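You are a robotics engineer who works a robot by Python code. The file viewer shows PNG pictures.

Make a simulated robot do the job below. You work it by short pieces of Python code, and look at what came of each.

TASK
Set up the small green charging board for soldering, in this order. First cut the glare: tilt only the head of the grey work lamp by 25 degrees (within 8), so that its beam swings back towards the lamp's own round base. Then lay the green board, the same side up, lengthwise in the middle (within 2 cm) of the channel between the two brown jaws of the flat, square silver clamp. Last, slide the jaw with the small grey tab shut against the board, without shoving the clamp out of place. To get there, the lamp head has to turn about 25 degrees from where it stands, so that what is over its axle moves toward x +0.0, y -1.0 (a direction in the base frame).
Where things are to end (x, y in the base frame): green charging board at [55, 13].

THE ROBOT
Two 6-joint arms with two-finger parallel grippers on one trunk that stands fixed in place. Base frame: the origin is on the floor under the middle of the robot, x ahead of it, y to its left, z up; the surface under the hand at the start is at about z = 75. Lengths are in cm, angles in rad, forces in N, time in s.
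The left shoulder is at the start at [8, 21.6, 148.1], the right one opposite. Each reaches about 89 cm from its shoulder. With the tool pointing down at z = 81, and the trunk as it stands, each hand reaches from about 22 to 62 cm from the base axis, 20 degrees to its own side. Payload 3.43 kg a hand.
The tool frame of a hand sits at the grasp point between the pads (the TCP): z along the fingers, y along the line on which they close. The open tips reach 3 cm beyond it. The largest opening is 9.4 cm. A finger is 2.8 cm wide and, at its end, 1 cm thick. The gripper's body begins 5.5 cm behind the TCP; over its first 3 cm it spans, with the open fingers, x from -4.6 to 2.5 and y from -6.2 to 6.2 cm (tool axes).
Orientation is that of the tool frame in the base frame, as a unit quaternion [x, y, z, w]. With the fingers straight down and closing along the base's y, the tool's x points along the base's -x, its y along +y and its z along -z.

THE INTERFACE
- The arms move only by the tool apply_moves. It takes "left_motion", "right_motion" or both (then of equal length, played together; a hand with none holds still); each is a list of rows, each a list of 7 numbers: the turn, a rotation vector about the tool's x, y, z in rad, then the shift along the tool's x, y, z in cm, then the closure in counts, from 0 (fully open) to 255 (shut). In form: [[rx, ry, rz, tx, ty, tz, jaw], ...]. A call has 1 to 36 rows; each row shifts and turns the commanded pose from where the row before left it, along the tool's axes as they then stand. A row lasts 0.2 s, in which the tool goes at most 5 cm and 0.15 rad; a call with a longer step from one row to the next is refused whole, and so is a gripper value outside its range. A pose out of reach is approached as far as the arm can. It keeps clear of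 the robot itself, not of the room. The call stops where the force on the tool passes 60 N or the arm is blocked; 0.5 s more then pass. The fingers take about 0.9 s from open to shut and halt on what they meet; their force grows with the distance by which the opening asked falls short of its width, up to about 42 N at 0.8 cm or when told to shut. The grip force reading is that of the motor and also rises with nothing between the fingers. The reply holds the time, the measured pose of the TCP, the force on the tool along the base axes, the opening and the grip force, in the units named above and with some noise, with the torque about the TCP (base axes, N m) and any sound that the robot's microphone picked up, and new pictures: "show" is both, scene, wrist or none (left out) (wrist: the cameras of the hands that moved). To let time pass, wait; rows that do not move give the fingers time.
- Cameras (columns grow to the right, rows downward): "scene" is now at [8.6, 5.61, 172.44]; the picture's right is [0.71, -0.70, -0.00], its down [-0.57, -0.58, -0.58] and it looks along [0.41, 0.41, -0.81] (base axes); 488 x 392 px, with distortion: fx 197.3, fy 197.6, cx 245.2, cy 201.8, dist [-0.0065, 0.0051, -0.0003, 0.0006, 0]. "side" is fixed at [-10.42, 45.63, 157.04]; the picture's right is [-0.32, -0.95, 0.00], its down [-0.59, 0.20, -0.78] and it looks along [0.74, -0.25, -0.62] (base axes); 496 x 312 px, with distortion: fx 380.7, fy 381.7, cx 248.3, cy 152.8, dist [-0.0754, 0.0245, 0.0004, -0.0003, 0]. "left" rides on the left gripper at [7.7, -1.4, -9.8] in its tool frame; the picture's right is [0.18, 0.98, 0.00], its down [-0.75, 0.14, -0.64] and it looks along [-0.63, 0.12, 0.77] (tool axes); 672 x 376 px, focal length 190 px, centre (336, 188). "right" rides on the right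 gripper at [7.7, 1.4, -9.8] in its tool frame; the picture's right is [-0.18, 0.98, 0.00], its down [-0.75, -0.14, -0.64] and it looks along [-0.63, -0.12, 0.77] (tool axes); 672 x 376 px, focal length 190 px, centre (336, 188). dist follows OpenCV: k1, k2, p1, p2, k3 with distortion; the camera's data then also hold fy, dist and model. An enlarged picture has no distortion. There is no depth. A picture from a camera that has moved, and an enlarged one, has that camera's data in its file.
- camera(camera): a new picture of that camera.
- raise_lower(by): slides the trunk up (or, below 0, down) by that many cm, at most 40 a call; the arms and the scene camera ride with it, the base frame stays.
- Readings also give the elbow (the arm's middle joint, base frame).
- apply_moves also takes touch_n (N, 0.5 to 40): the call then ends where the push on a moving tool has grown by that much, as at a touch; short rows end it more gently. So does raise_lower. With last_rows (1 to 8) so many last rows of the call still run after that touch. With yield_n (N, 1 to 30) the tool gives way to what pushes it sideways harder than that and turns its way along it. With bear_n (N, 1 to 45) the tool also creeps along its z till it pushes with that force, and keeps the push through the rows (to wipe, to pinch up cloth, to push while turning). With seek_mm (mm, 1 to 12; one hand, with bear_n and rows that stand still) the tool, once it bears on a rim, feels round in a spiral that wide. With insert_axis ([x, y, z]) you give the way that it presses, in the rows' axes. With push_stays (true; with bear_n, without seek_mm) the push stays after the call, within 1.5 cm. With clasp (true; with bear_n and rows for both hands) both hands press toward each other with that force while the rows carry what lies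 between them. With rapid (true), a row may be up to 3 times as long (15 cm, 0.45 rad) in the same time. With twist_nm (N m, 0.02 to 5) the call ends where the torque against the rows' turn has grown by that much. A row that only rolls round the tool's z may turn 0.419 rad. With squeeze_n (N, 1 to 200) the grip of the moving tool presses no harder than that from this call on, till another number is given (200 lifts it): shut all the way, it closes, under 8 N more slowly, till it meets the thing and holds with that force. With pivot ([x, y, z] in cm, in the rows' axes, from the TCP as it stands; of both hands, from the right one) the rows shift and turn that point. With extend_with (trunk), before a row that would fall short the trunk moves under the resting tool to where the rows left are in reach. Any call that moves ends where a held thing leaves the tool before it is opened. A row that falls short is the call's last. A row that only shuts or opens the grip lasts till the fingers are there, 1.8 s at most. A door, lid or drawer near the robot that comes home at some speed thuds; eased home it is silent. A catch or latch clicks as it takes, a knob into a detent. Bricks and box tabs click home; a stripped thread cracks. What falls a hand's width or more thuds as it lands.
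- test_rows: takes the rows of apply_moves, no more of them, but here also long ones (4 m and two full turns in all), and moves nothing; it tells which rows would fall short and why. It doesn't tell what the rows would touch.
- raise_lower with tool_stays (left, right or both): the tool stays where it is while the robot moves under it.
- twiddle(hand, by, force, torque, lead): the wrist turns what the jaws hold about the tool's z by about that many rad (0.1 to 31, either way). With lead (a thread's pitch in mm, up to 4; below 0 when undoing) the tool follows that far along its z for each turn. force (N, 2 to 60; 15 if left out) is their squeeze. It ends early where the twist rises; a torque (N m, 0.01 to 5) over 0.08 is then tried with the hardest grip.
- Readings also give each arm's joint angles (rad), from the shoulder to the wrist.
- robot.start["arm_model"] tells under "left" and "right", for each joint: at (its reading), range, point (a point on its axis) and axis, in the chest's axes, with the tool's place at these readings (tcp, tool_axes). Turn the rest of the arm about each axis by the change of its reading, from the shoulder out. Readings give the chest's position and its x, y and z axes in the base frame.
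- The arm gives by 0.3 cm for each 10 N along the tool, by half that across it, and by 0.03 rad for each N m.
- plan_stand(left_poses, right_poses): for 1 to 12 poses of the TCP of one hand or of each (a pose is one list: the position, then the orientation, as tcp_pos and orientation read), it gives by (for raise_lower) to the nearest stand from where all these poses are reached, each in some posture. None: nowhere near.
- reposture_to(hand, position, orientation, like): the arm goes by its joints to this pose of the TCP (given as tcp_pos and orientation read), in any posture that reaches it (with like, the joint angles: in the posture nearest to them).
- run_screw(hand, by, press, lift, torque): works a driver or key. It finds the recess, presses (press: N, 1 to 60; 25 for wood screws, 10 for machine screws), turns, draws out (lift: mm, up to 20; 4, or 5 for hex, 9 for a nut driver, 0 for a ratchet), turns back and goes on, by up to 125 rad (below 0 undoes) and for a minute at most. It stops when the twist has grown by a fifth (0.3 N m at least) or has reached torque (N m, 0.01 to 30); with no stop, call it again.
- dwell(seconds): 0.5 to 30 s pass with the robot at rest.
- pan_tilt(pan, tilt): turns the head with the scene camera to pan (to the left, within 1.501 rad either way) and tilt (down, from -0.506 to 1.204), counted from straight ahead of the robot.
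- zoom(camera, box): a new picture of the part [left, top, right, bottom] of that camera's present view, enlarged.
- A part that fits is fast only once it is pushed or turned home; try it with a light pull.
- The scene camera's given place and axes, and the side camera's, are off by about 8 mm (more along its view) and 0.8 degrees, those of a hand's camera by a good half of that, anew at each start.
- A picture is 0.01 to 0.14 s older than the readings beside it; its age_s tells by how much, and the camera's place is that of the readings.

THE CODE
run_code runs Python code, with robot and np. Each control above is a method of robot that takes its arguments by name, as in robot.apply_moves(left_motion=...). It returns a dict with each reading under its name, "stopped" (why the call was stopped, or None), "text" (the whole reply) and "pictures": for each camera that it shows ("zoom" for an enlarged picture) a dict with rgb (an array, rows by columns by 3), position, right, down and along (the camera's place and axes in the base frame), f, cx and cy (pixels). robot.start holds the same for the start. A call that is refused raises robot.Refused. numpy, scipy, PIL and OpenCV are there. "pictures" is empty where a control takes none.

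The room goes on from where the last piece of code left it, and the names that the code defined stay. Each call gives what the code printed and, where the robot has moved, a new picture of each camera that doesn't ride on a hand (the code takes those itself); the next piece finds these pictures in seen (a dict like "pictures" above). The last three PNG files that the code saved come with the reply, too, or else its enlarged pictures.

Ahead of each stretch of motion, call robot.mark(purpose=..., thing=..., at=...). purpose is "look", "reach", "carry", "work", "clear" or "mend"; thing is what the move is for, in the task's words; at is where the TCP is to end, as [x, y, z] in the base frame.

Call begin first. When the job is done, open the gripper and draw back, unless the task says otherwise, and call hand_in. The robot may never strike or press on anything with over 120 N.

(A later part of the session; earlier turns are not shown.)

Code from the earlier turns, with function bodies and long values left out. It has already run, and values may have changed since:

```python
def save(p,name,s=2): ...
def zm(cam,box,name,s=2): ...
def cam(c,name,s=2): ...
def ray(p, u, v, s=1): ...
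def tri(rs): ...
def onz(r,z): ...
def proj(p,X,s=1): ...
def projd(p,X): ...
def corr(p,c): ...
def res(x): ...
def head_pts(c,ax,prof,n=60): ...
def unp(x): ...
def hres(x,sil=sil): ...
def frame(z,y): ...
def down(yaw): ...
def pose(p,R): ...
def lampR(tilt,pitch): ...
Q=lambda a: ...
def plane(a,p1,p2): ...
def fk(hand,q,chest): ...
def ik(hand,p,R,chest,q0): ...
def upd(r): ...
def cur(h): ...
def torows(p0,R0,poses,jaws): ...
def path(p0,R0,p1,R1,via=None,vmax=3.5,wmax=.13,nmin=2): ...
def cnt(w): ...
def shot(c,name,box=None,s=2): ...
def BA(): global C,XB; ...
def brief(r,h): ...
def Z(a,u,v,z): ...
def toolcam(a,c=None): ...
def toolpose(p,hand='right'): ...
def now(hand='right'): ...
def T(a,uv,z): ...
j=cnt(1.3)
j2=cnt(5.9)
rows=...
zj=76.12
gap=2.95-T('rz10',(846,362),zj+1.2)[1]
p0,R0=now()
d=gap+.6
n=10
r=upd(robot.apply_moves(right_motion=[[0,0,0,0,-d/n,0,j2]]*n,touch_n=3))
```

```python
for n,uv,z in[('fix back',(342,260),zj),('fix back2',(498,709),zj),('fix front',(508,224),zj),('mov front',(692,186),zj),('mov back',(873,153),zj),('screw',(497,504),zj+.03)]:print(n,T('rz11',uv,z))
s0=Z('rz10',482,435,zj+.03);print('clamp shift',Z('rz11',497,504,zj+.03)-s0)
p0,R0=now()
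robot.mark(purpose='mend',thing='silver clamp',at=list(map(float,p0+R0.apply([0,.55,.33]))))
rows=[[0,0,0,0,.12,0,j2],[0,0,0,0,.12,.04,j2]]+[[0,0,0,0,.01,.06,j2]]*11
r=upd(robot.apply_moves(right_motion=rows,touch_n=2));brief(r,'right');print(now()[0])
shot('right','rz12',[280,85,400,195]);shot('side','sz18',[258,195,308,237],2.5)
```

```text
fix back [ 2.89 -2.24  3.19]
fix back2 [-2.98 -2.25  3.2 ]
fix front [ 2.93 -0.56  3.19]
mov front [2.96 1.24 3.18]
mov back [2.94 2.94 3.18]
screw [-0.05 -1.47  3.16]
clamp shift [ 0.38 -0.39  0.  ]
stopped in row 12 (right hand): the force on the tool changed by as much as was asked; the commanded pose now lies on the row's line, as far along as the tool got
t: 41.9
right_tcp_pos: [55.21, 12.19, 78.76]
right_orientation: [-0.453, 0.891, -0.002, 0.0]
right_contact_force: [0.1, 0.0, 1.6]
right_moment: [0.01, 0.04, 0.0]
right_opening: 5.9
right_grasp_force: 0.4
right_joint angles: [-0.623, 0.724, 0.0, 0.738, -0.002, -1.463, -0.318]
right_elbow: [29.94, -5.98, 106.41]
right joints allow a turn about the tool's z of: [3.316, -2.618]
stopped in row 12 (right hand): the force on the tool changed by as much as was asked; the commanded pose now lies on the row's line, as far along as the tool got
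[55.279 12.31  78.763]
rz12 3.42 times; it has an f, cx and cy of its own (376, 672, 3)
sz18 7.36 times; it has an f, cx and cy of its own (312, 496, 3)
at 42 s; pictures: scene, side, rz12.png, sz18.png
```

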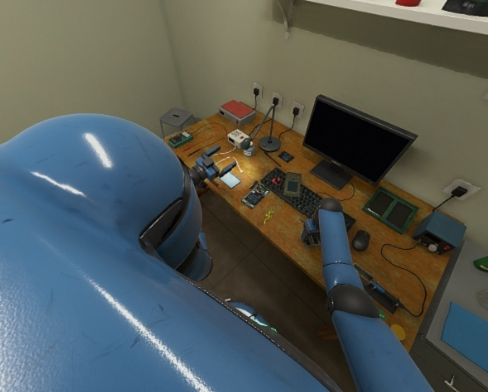

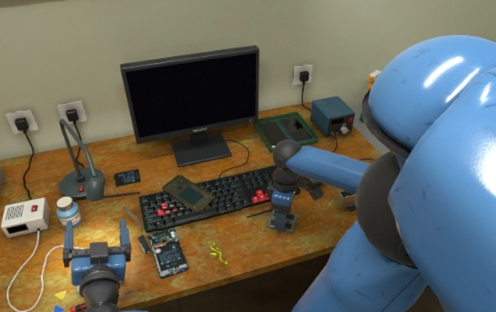

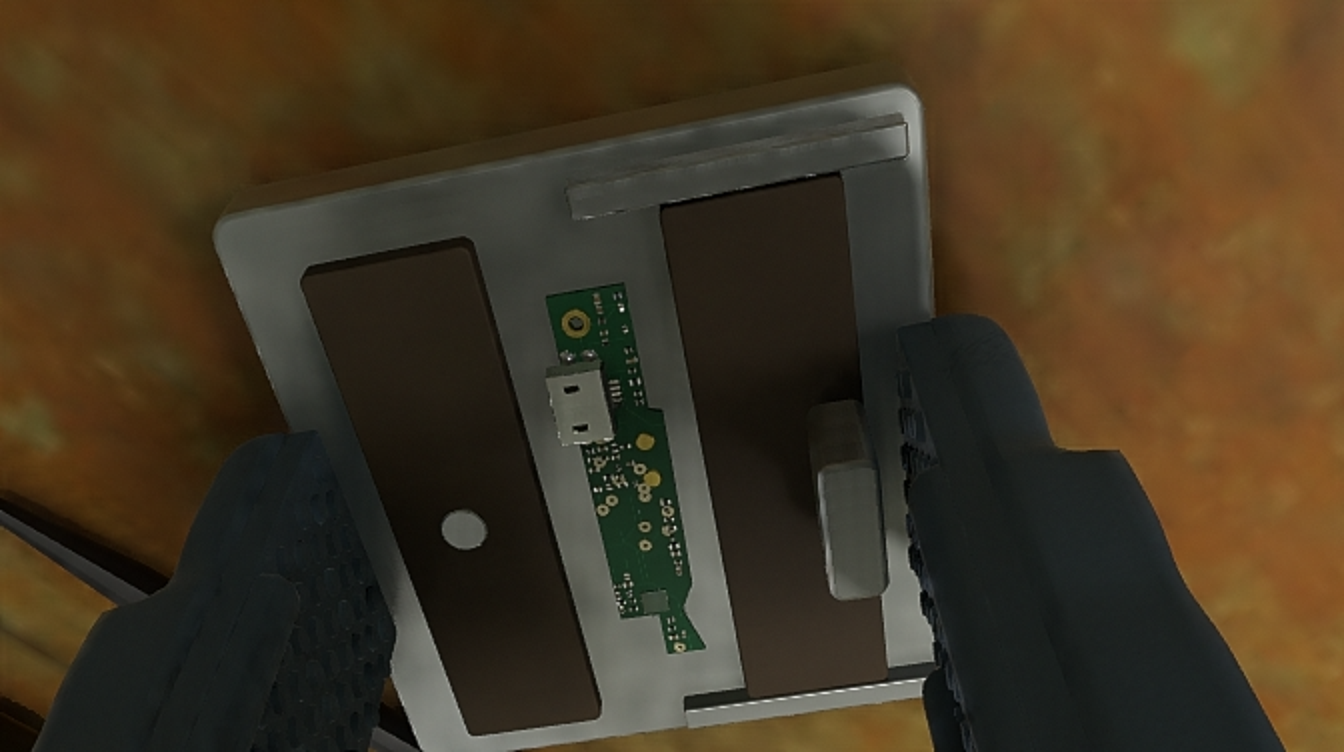

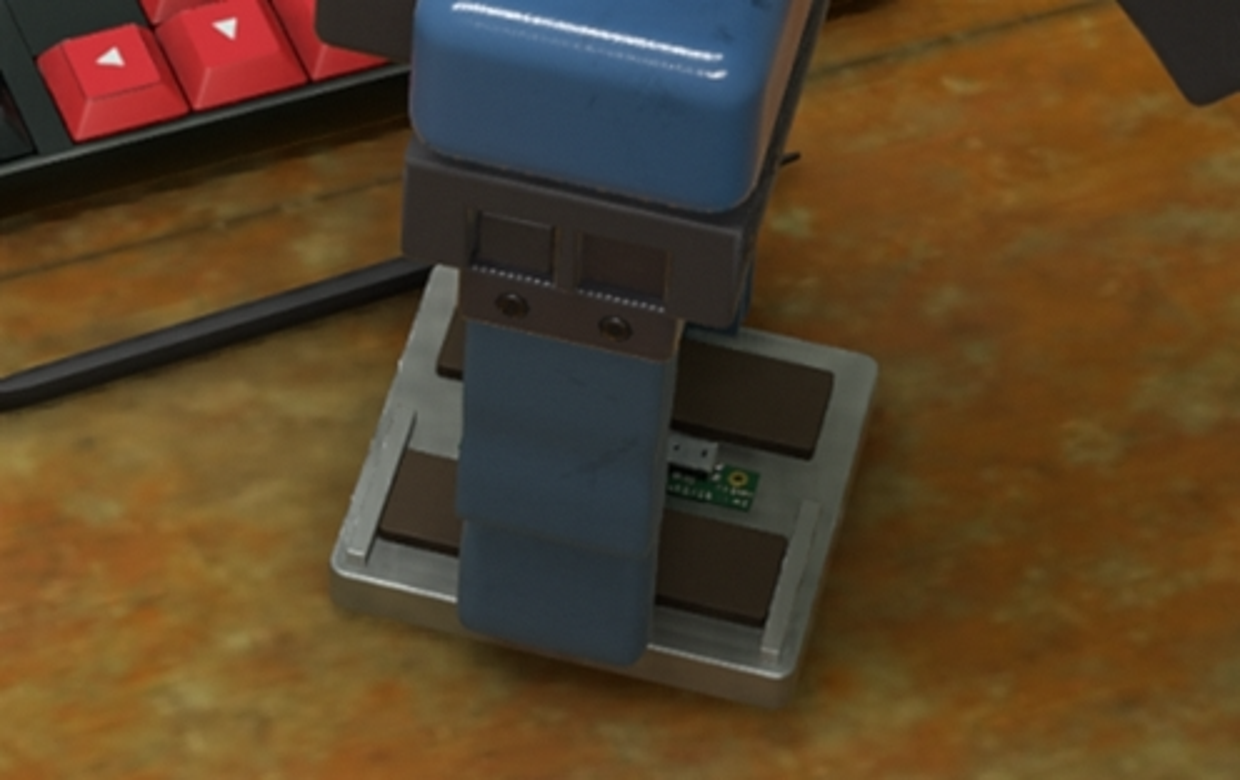

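```python
print(T('rz12',(301,280),zj),T('rz12',(842,177),zj))
p0,R0=now()
robot.mark(purpose='work',thing='jaw with the small grey tab',at=list(map(float,p0+R0.apply([0,.2,-.06]))))
rows=[[0,0,0,0,0,-.1,j2],[0,0,0,0,.1,0,j2],[0,0,0,0,.1,0,cnt(5.5)],[0,0,0,0,0,0,cnt(5.1)],[0,0,0,0,0,0,cnt(4.65)],[0,0,0,0,0,0,cnt(4.65)]]
r=upd(robot.apply_moves(right_motion=rows,squeeze_n=7));brief(r,'right');print(now()[0])
shot('right','rz13',[280,85,400,195]);shot('side','sz19',[258,195,308,237],2.5)
```

```text
[ 2.96 -2.53  2.65] [2.97 2.59 2.64]
stopped in row 6 (right hand): the held thing left the tool; the commanded pose is now the measured one
t: 43.8
right_tcp_pos: [55.08, 12.28, 79.15]
right_orientation: [-0.453, 0.892, -0.002, 0.001]
right_contact_force: [0.2, -0.2, 0.4]
right_mean force: [0.28, -0.13, 0.03]
right_moment: [-0.01, 0.0, 0.0]
right_opening: 4.69
right_grasp_force: 0.4
right_joint angles: [-0.625, 0.719, 0.0, 0.759, -0.003, -1.477, -0.314]
right_elbow: [29.55, -5.96, 106.2]
right joints allow a turn about the tool's z of: [3.316, -2.618]
stopped in row 6 (right hand): the held thing left the tool; the commanded pose is now the measured one
[55.173 12.38  79.13 ]
rz13 3.42 times; it has an f, cx and cy of its own (376, 672, 3)
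sz19 7.36 times; it has an f, cx and cy of its own (312, 496, 3)
at 44 s; pictures: scene, side, rz13.png, sz19.png
```

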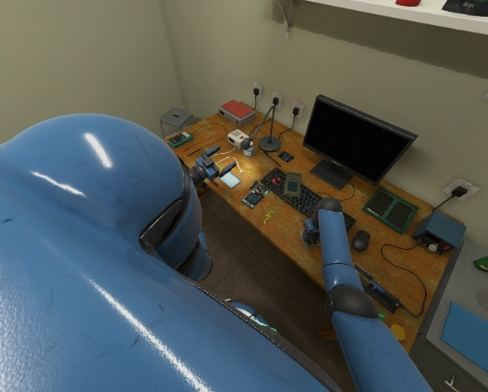

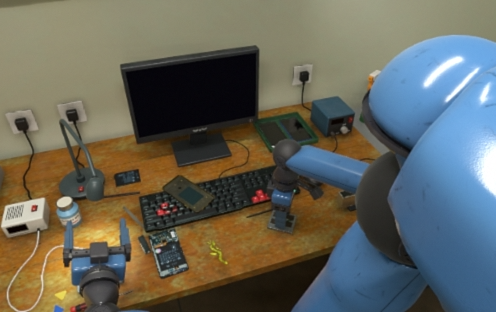

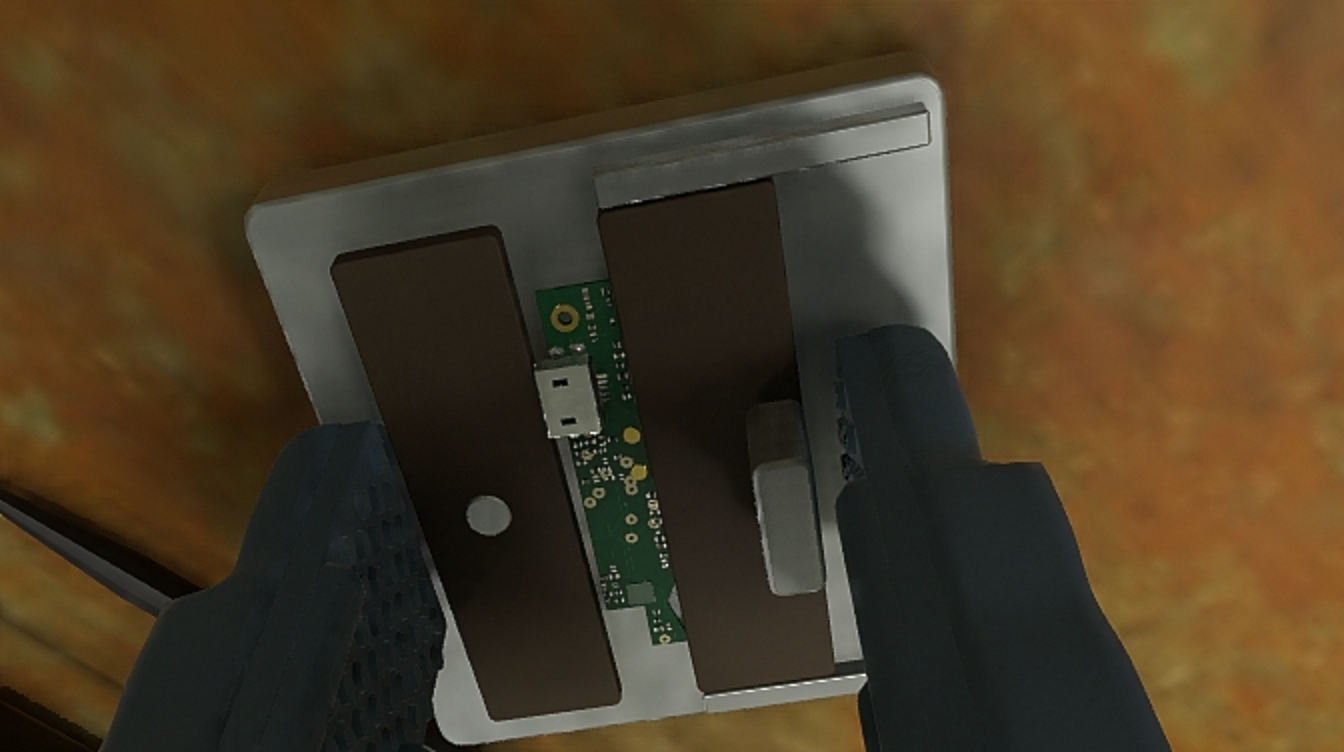

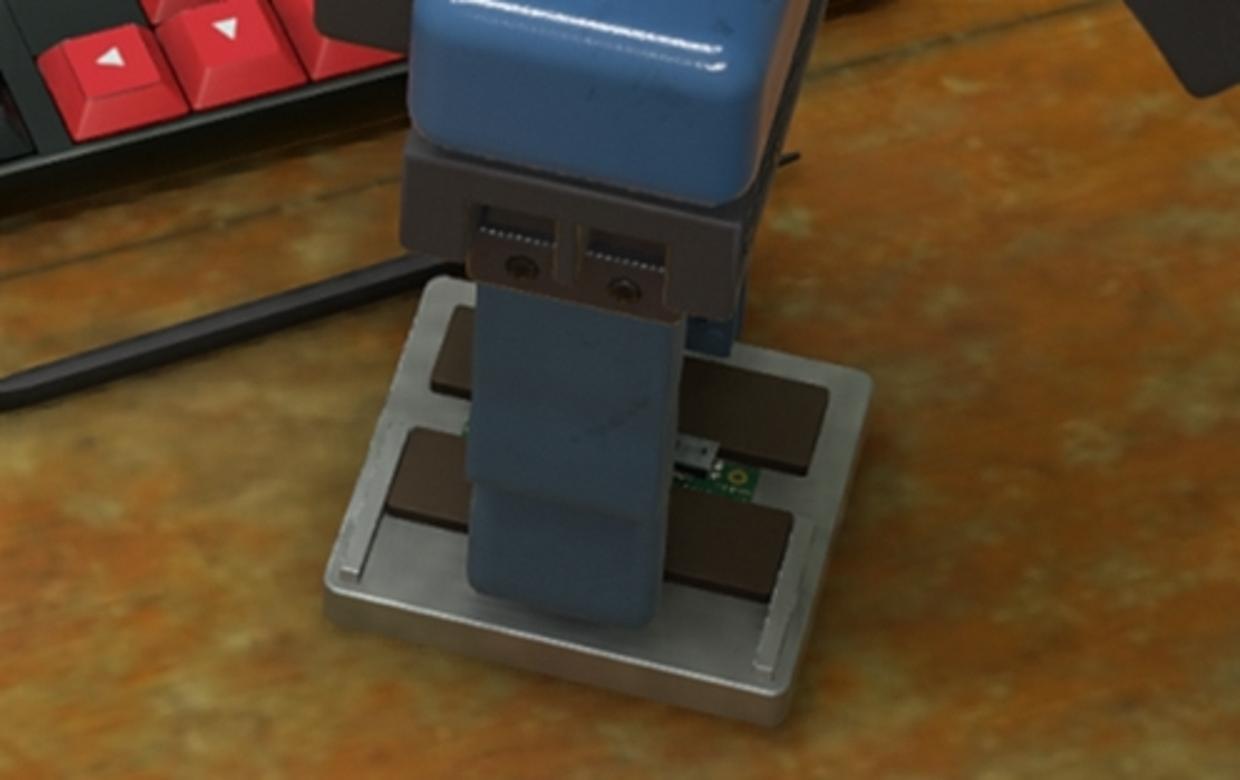

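```python
for n,uv,z in[('fix back',(331,269),zj),('fix back2',(491,720),zj),('fix front',(498,236),zj),('fix front2',(619,701),zj),('mov front',(597,215),zj),('mov front2',(700,692),zj),('mov back',(774,181),zj),('screw',(489,515),zj+.03),('usb',(534,372),zj+.08),('usb',(549,437),zj+.08),('board',(536,290),zj-.2),('board',(607,609),zj-.2)]:print(n,T('rz13',uv,z))
print('clamp shift',Z('rz13',489,515,zj+.03)-s0, Z('sz19',829,388,zj)-Z('sz13',825,403,zj))
shot('right','rz14',[305,120,365,192],2);shot('side','sz20',[272,210,300,230],2.5);shot('scene','cz20',[295,222,330,255],2.5)
```

```text
fix back [ 2.89 -2.33  3.02]
fix back2 [-2.99 -2.32  3.01]
fix front [ 2.9  -0.65  3.01]
fix front2 [-2.98 -0.68  3.01]
mov front [2.91 0.32 3.01]
mov front2 [-3.02  0.34  3.01]
mov back [2.92 2.   3.01]
screw [-0.07 -1.55  2.98]
usb [ 1.51 -0.64  2.93]
usb [ 0.77 -0.67  2.93]
board [ 2.23 -0.46  3.21]
board [-1.72 -0.58  3.21]
clamp shift [ 0.23 -0.11  0.  ] [ 0.26 -0.19  0.  ]
rz14 5.22 times; it has an f, cx and cy of its own (376, 672, 3)
sz20 15.05 times; it has an f, cx and cy of its own (312, 496, 3)
cz20 11.88 times; it has an f, cx and cy of its own (392, 488, 3)
at 44 s; pictures: rz14.png, sz20.png, cz20.png
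```

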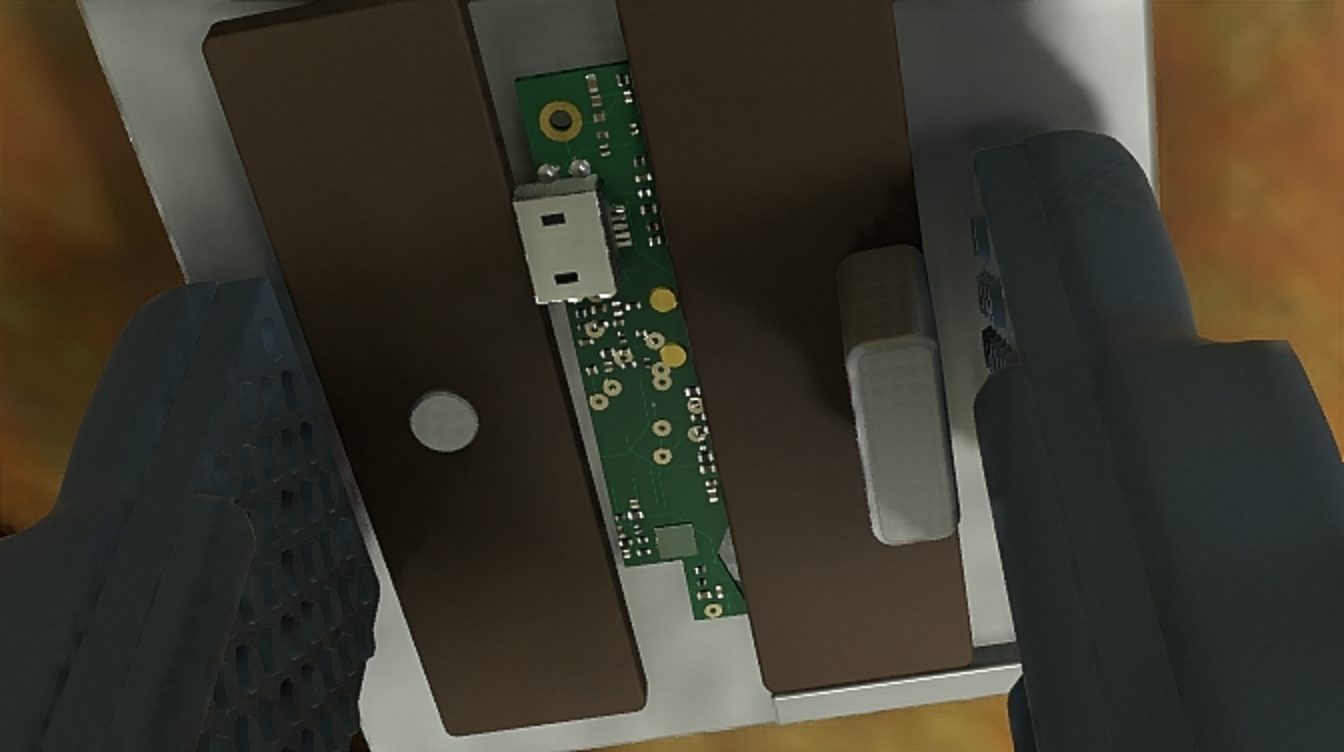

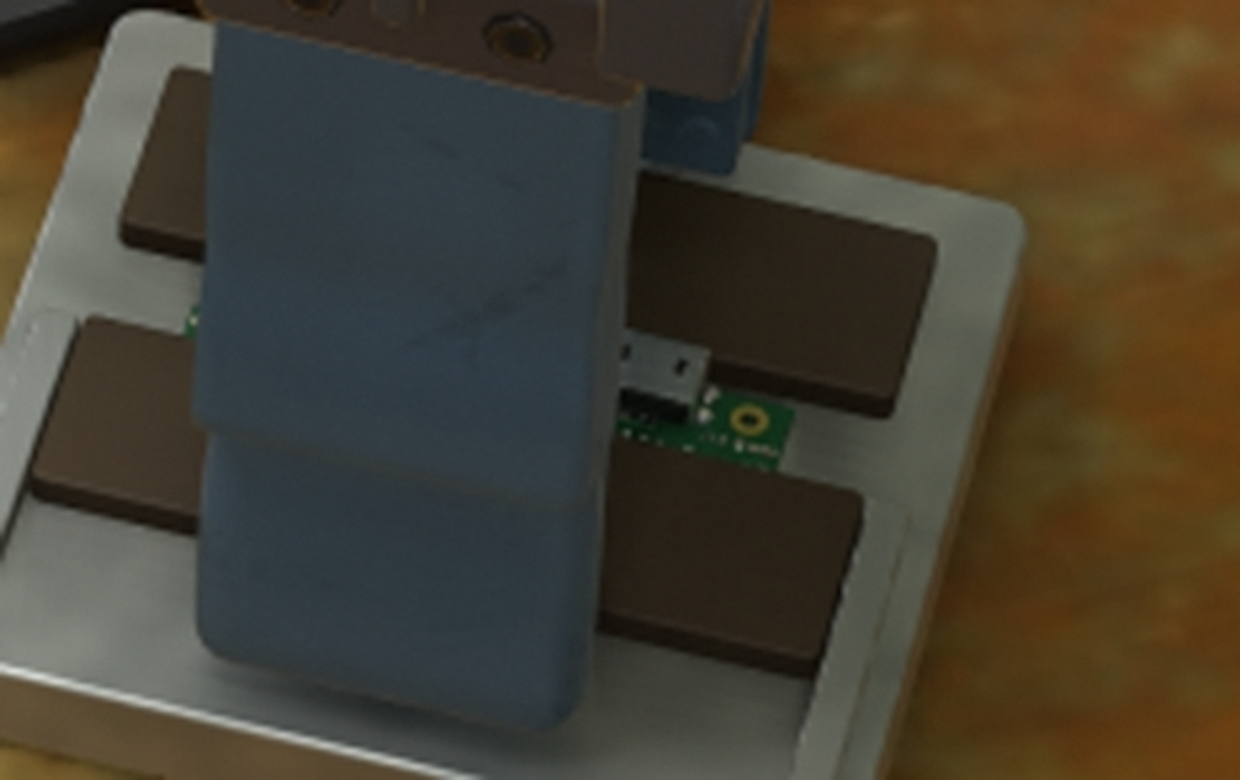

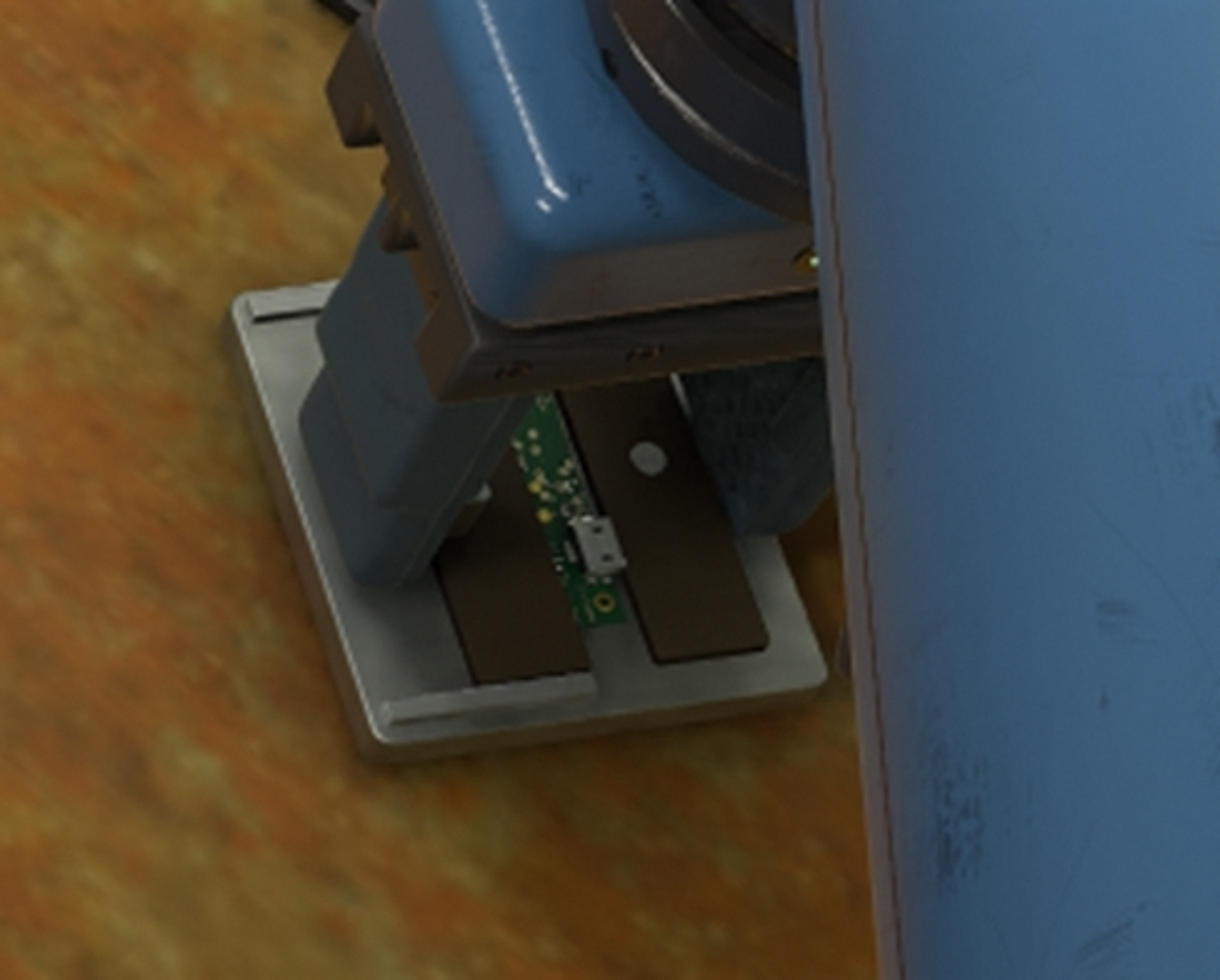

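```python
p0,R0=now();end=p0+[-2,-5,13]
robot.mark(purpose='clear',thing='silver clamp',at=list(map(float,end)))
lift=[(p0+[0,0,z],R0) for z in(.1,.5,1.4,2.8)]
ps=lift+path(lift[-1][0],R0,end,R0,via=[p0+[0,0,8]],vmax=2.8)
jw=[cnt(5.8),cnt(6.4)]+list(np.linspace(cnt(7),0,len(ps)-2))
r=upd(robot.apply_moves(right_motion=torows(p0,R0,ps,jw)));brief(r,'right')
shot('side','sz21',[263,207,301,237],2.5);shot('scene','cz21',[290,222,340,272],2.5);shot('side','sz22',[70,150,125,210],2.5)
```

```text
None
t: 46.9
right_tcp_pos: [52.98, 7.37, 92.12]
right_orientation: [-0.453, 0.892, -0.002, 0.001]
right_contact_force: [0.2, 0.0, -0.5]
right_moment: [-0.04, 0.02, 0.04]
right_opening: 9.38
right_grasp_force: 0.1
right_joint angles: [-0.574, 0.581, 0.0, 1.415, -0.005, -1.997, -0.368]
right_elbow: [27.33, -9.04, 102.97]
right joints allow a turn about the tool's z of: [3.316, -2.618]
sz21 10.30 times; it has an f, cx and cy of its own (312, 496, 3)
cz21 7.83 times; it has an f, cx and cy of its own (392, 488, 3)
sz22 5.12 times; it has an f, cx and cy of its own (312, 496, 3)
at 47 s; pictures: scene, side, sz21.png, cz21.png, sz22.png
```

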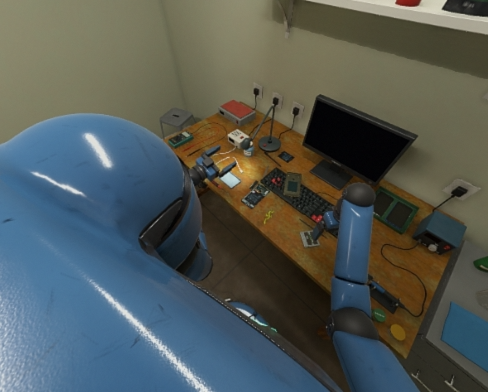

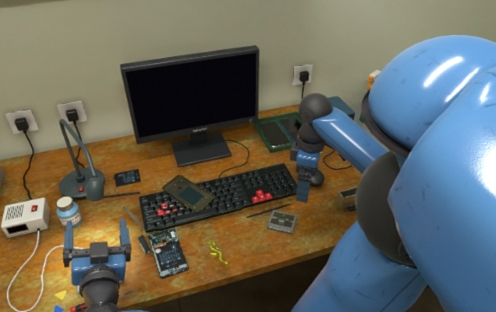

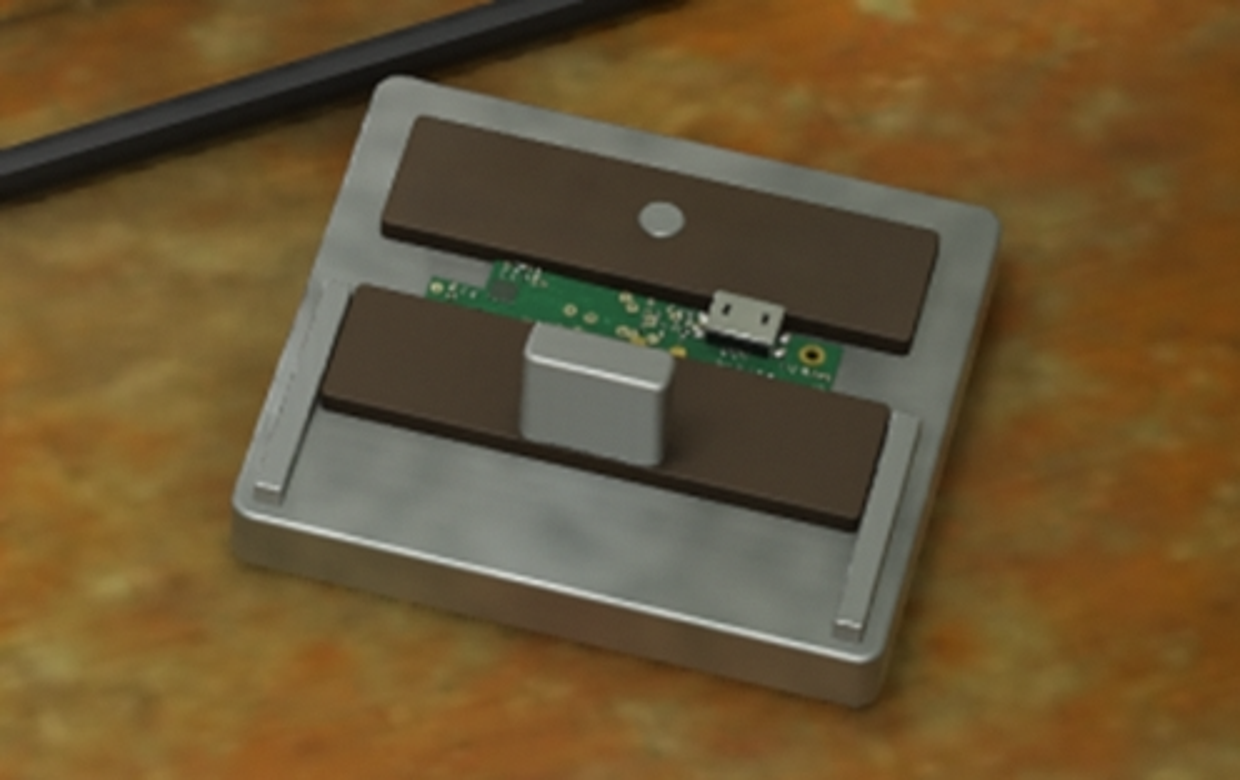

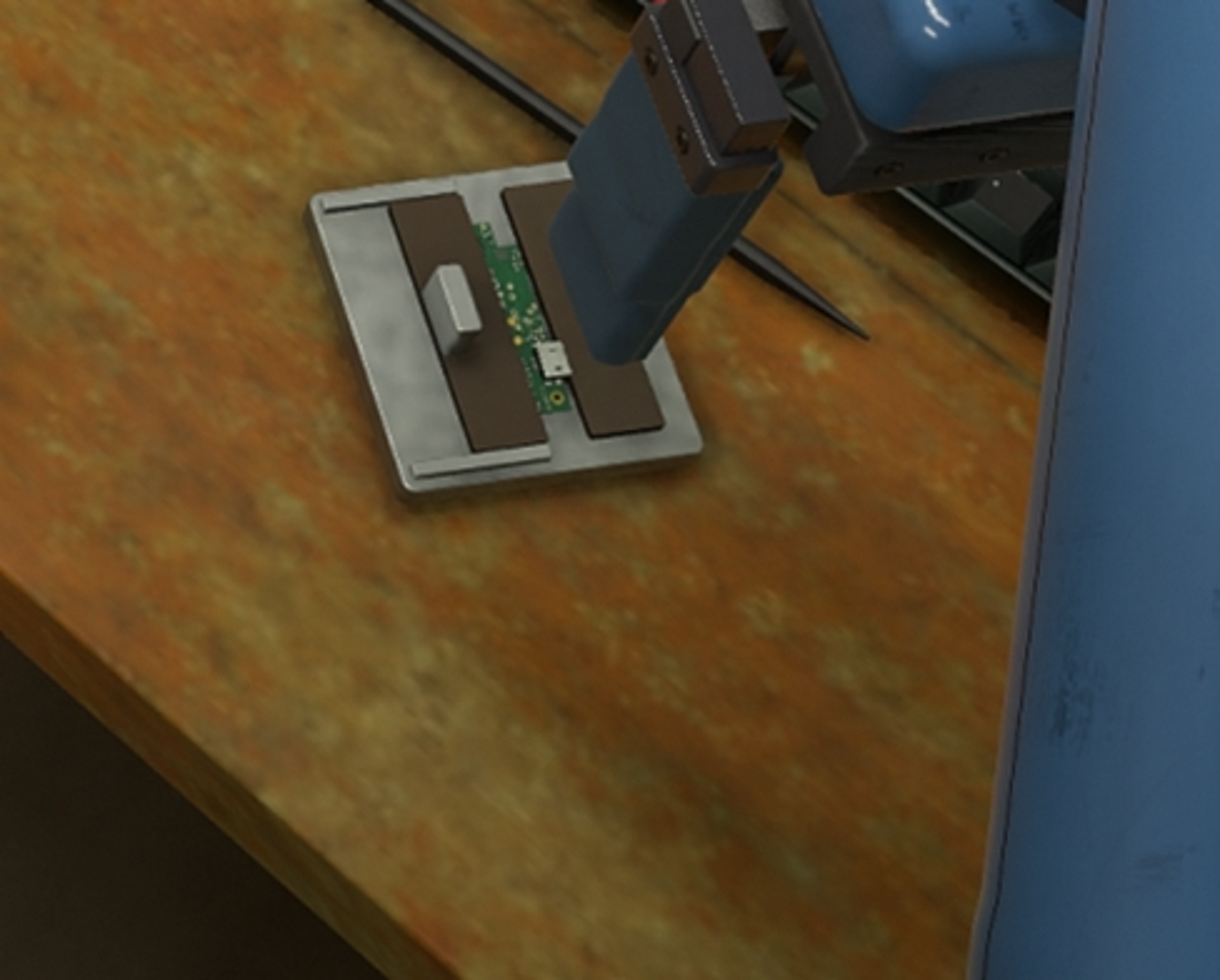

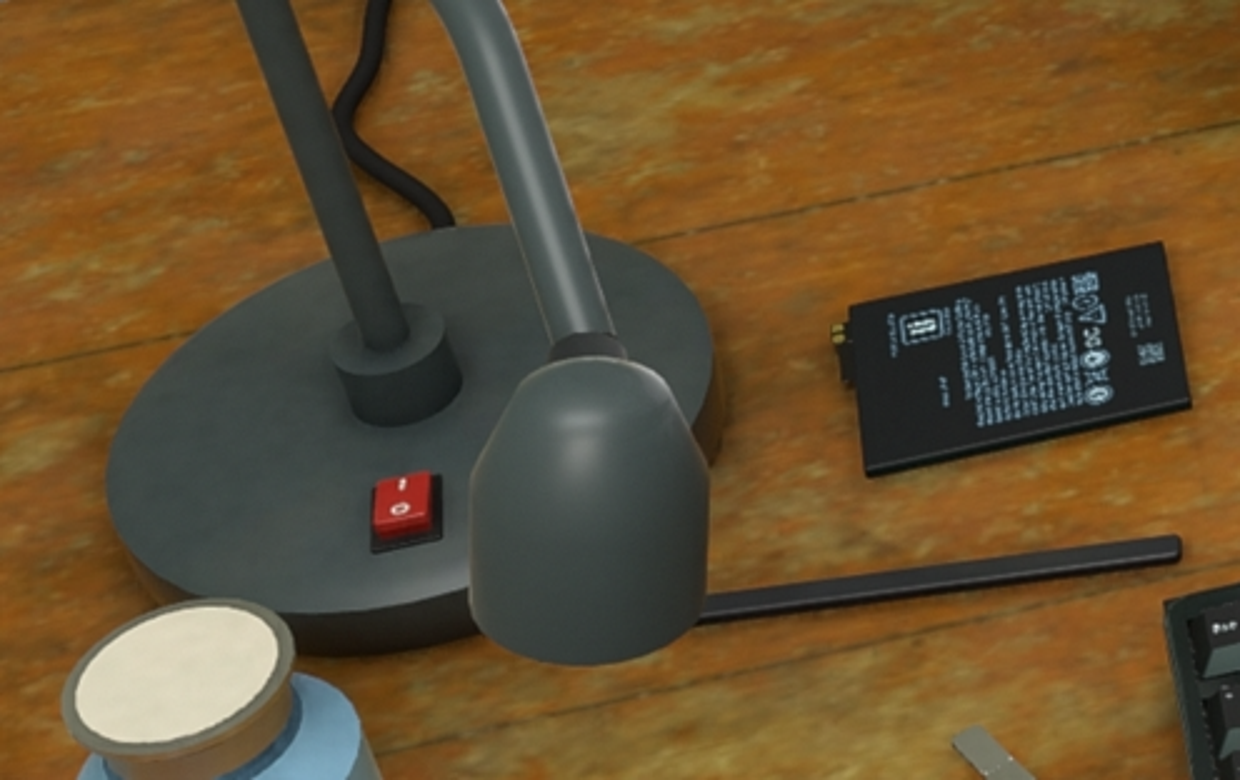

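```python
a=Z('sz21',811,355,75.92);b=Z('sz21',436,287,75.92)
print('board centre',(a+b)/2,'clamp shift',Z('sz21',661,219,zj)-Z('sz10',656,238,zj))
print(tri([ray(Q('sz21'),811,355,2.5),ray(Q('cz21'),557,397,2.5)]),tri([ray(Q('sz21'),436,287,2.5),ray(Q('cz21'),483,230,2.5)]))
```

```text
board centre [55.32 12.37 75.92] clamp shift [ 0.24 -0.17  0.  ]
(array([54.14, 10.64, 75.99]), [0.0, 0.0]) (array([56.37, 14.13, 75.95]), [0.04, 0.04])
at 47 s; pictures: none, as the robot has not moved
```

Request:
hand_in()

```text
Handed in.
```

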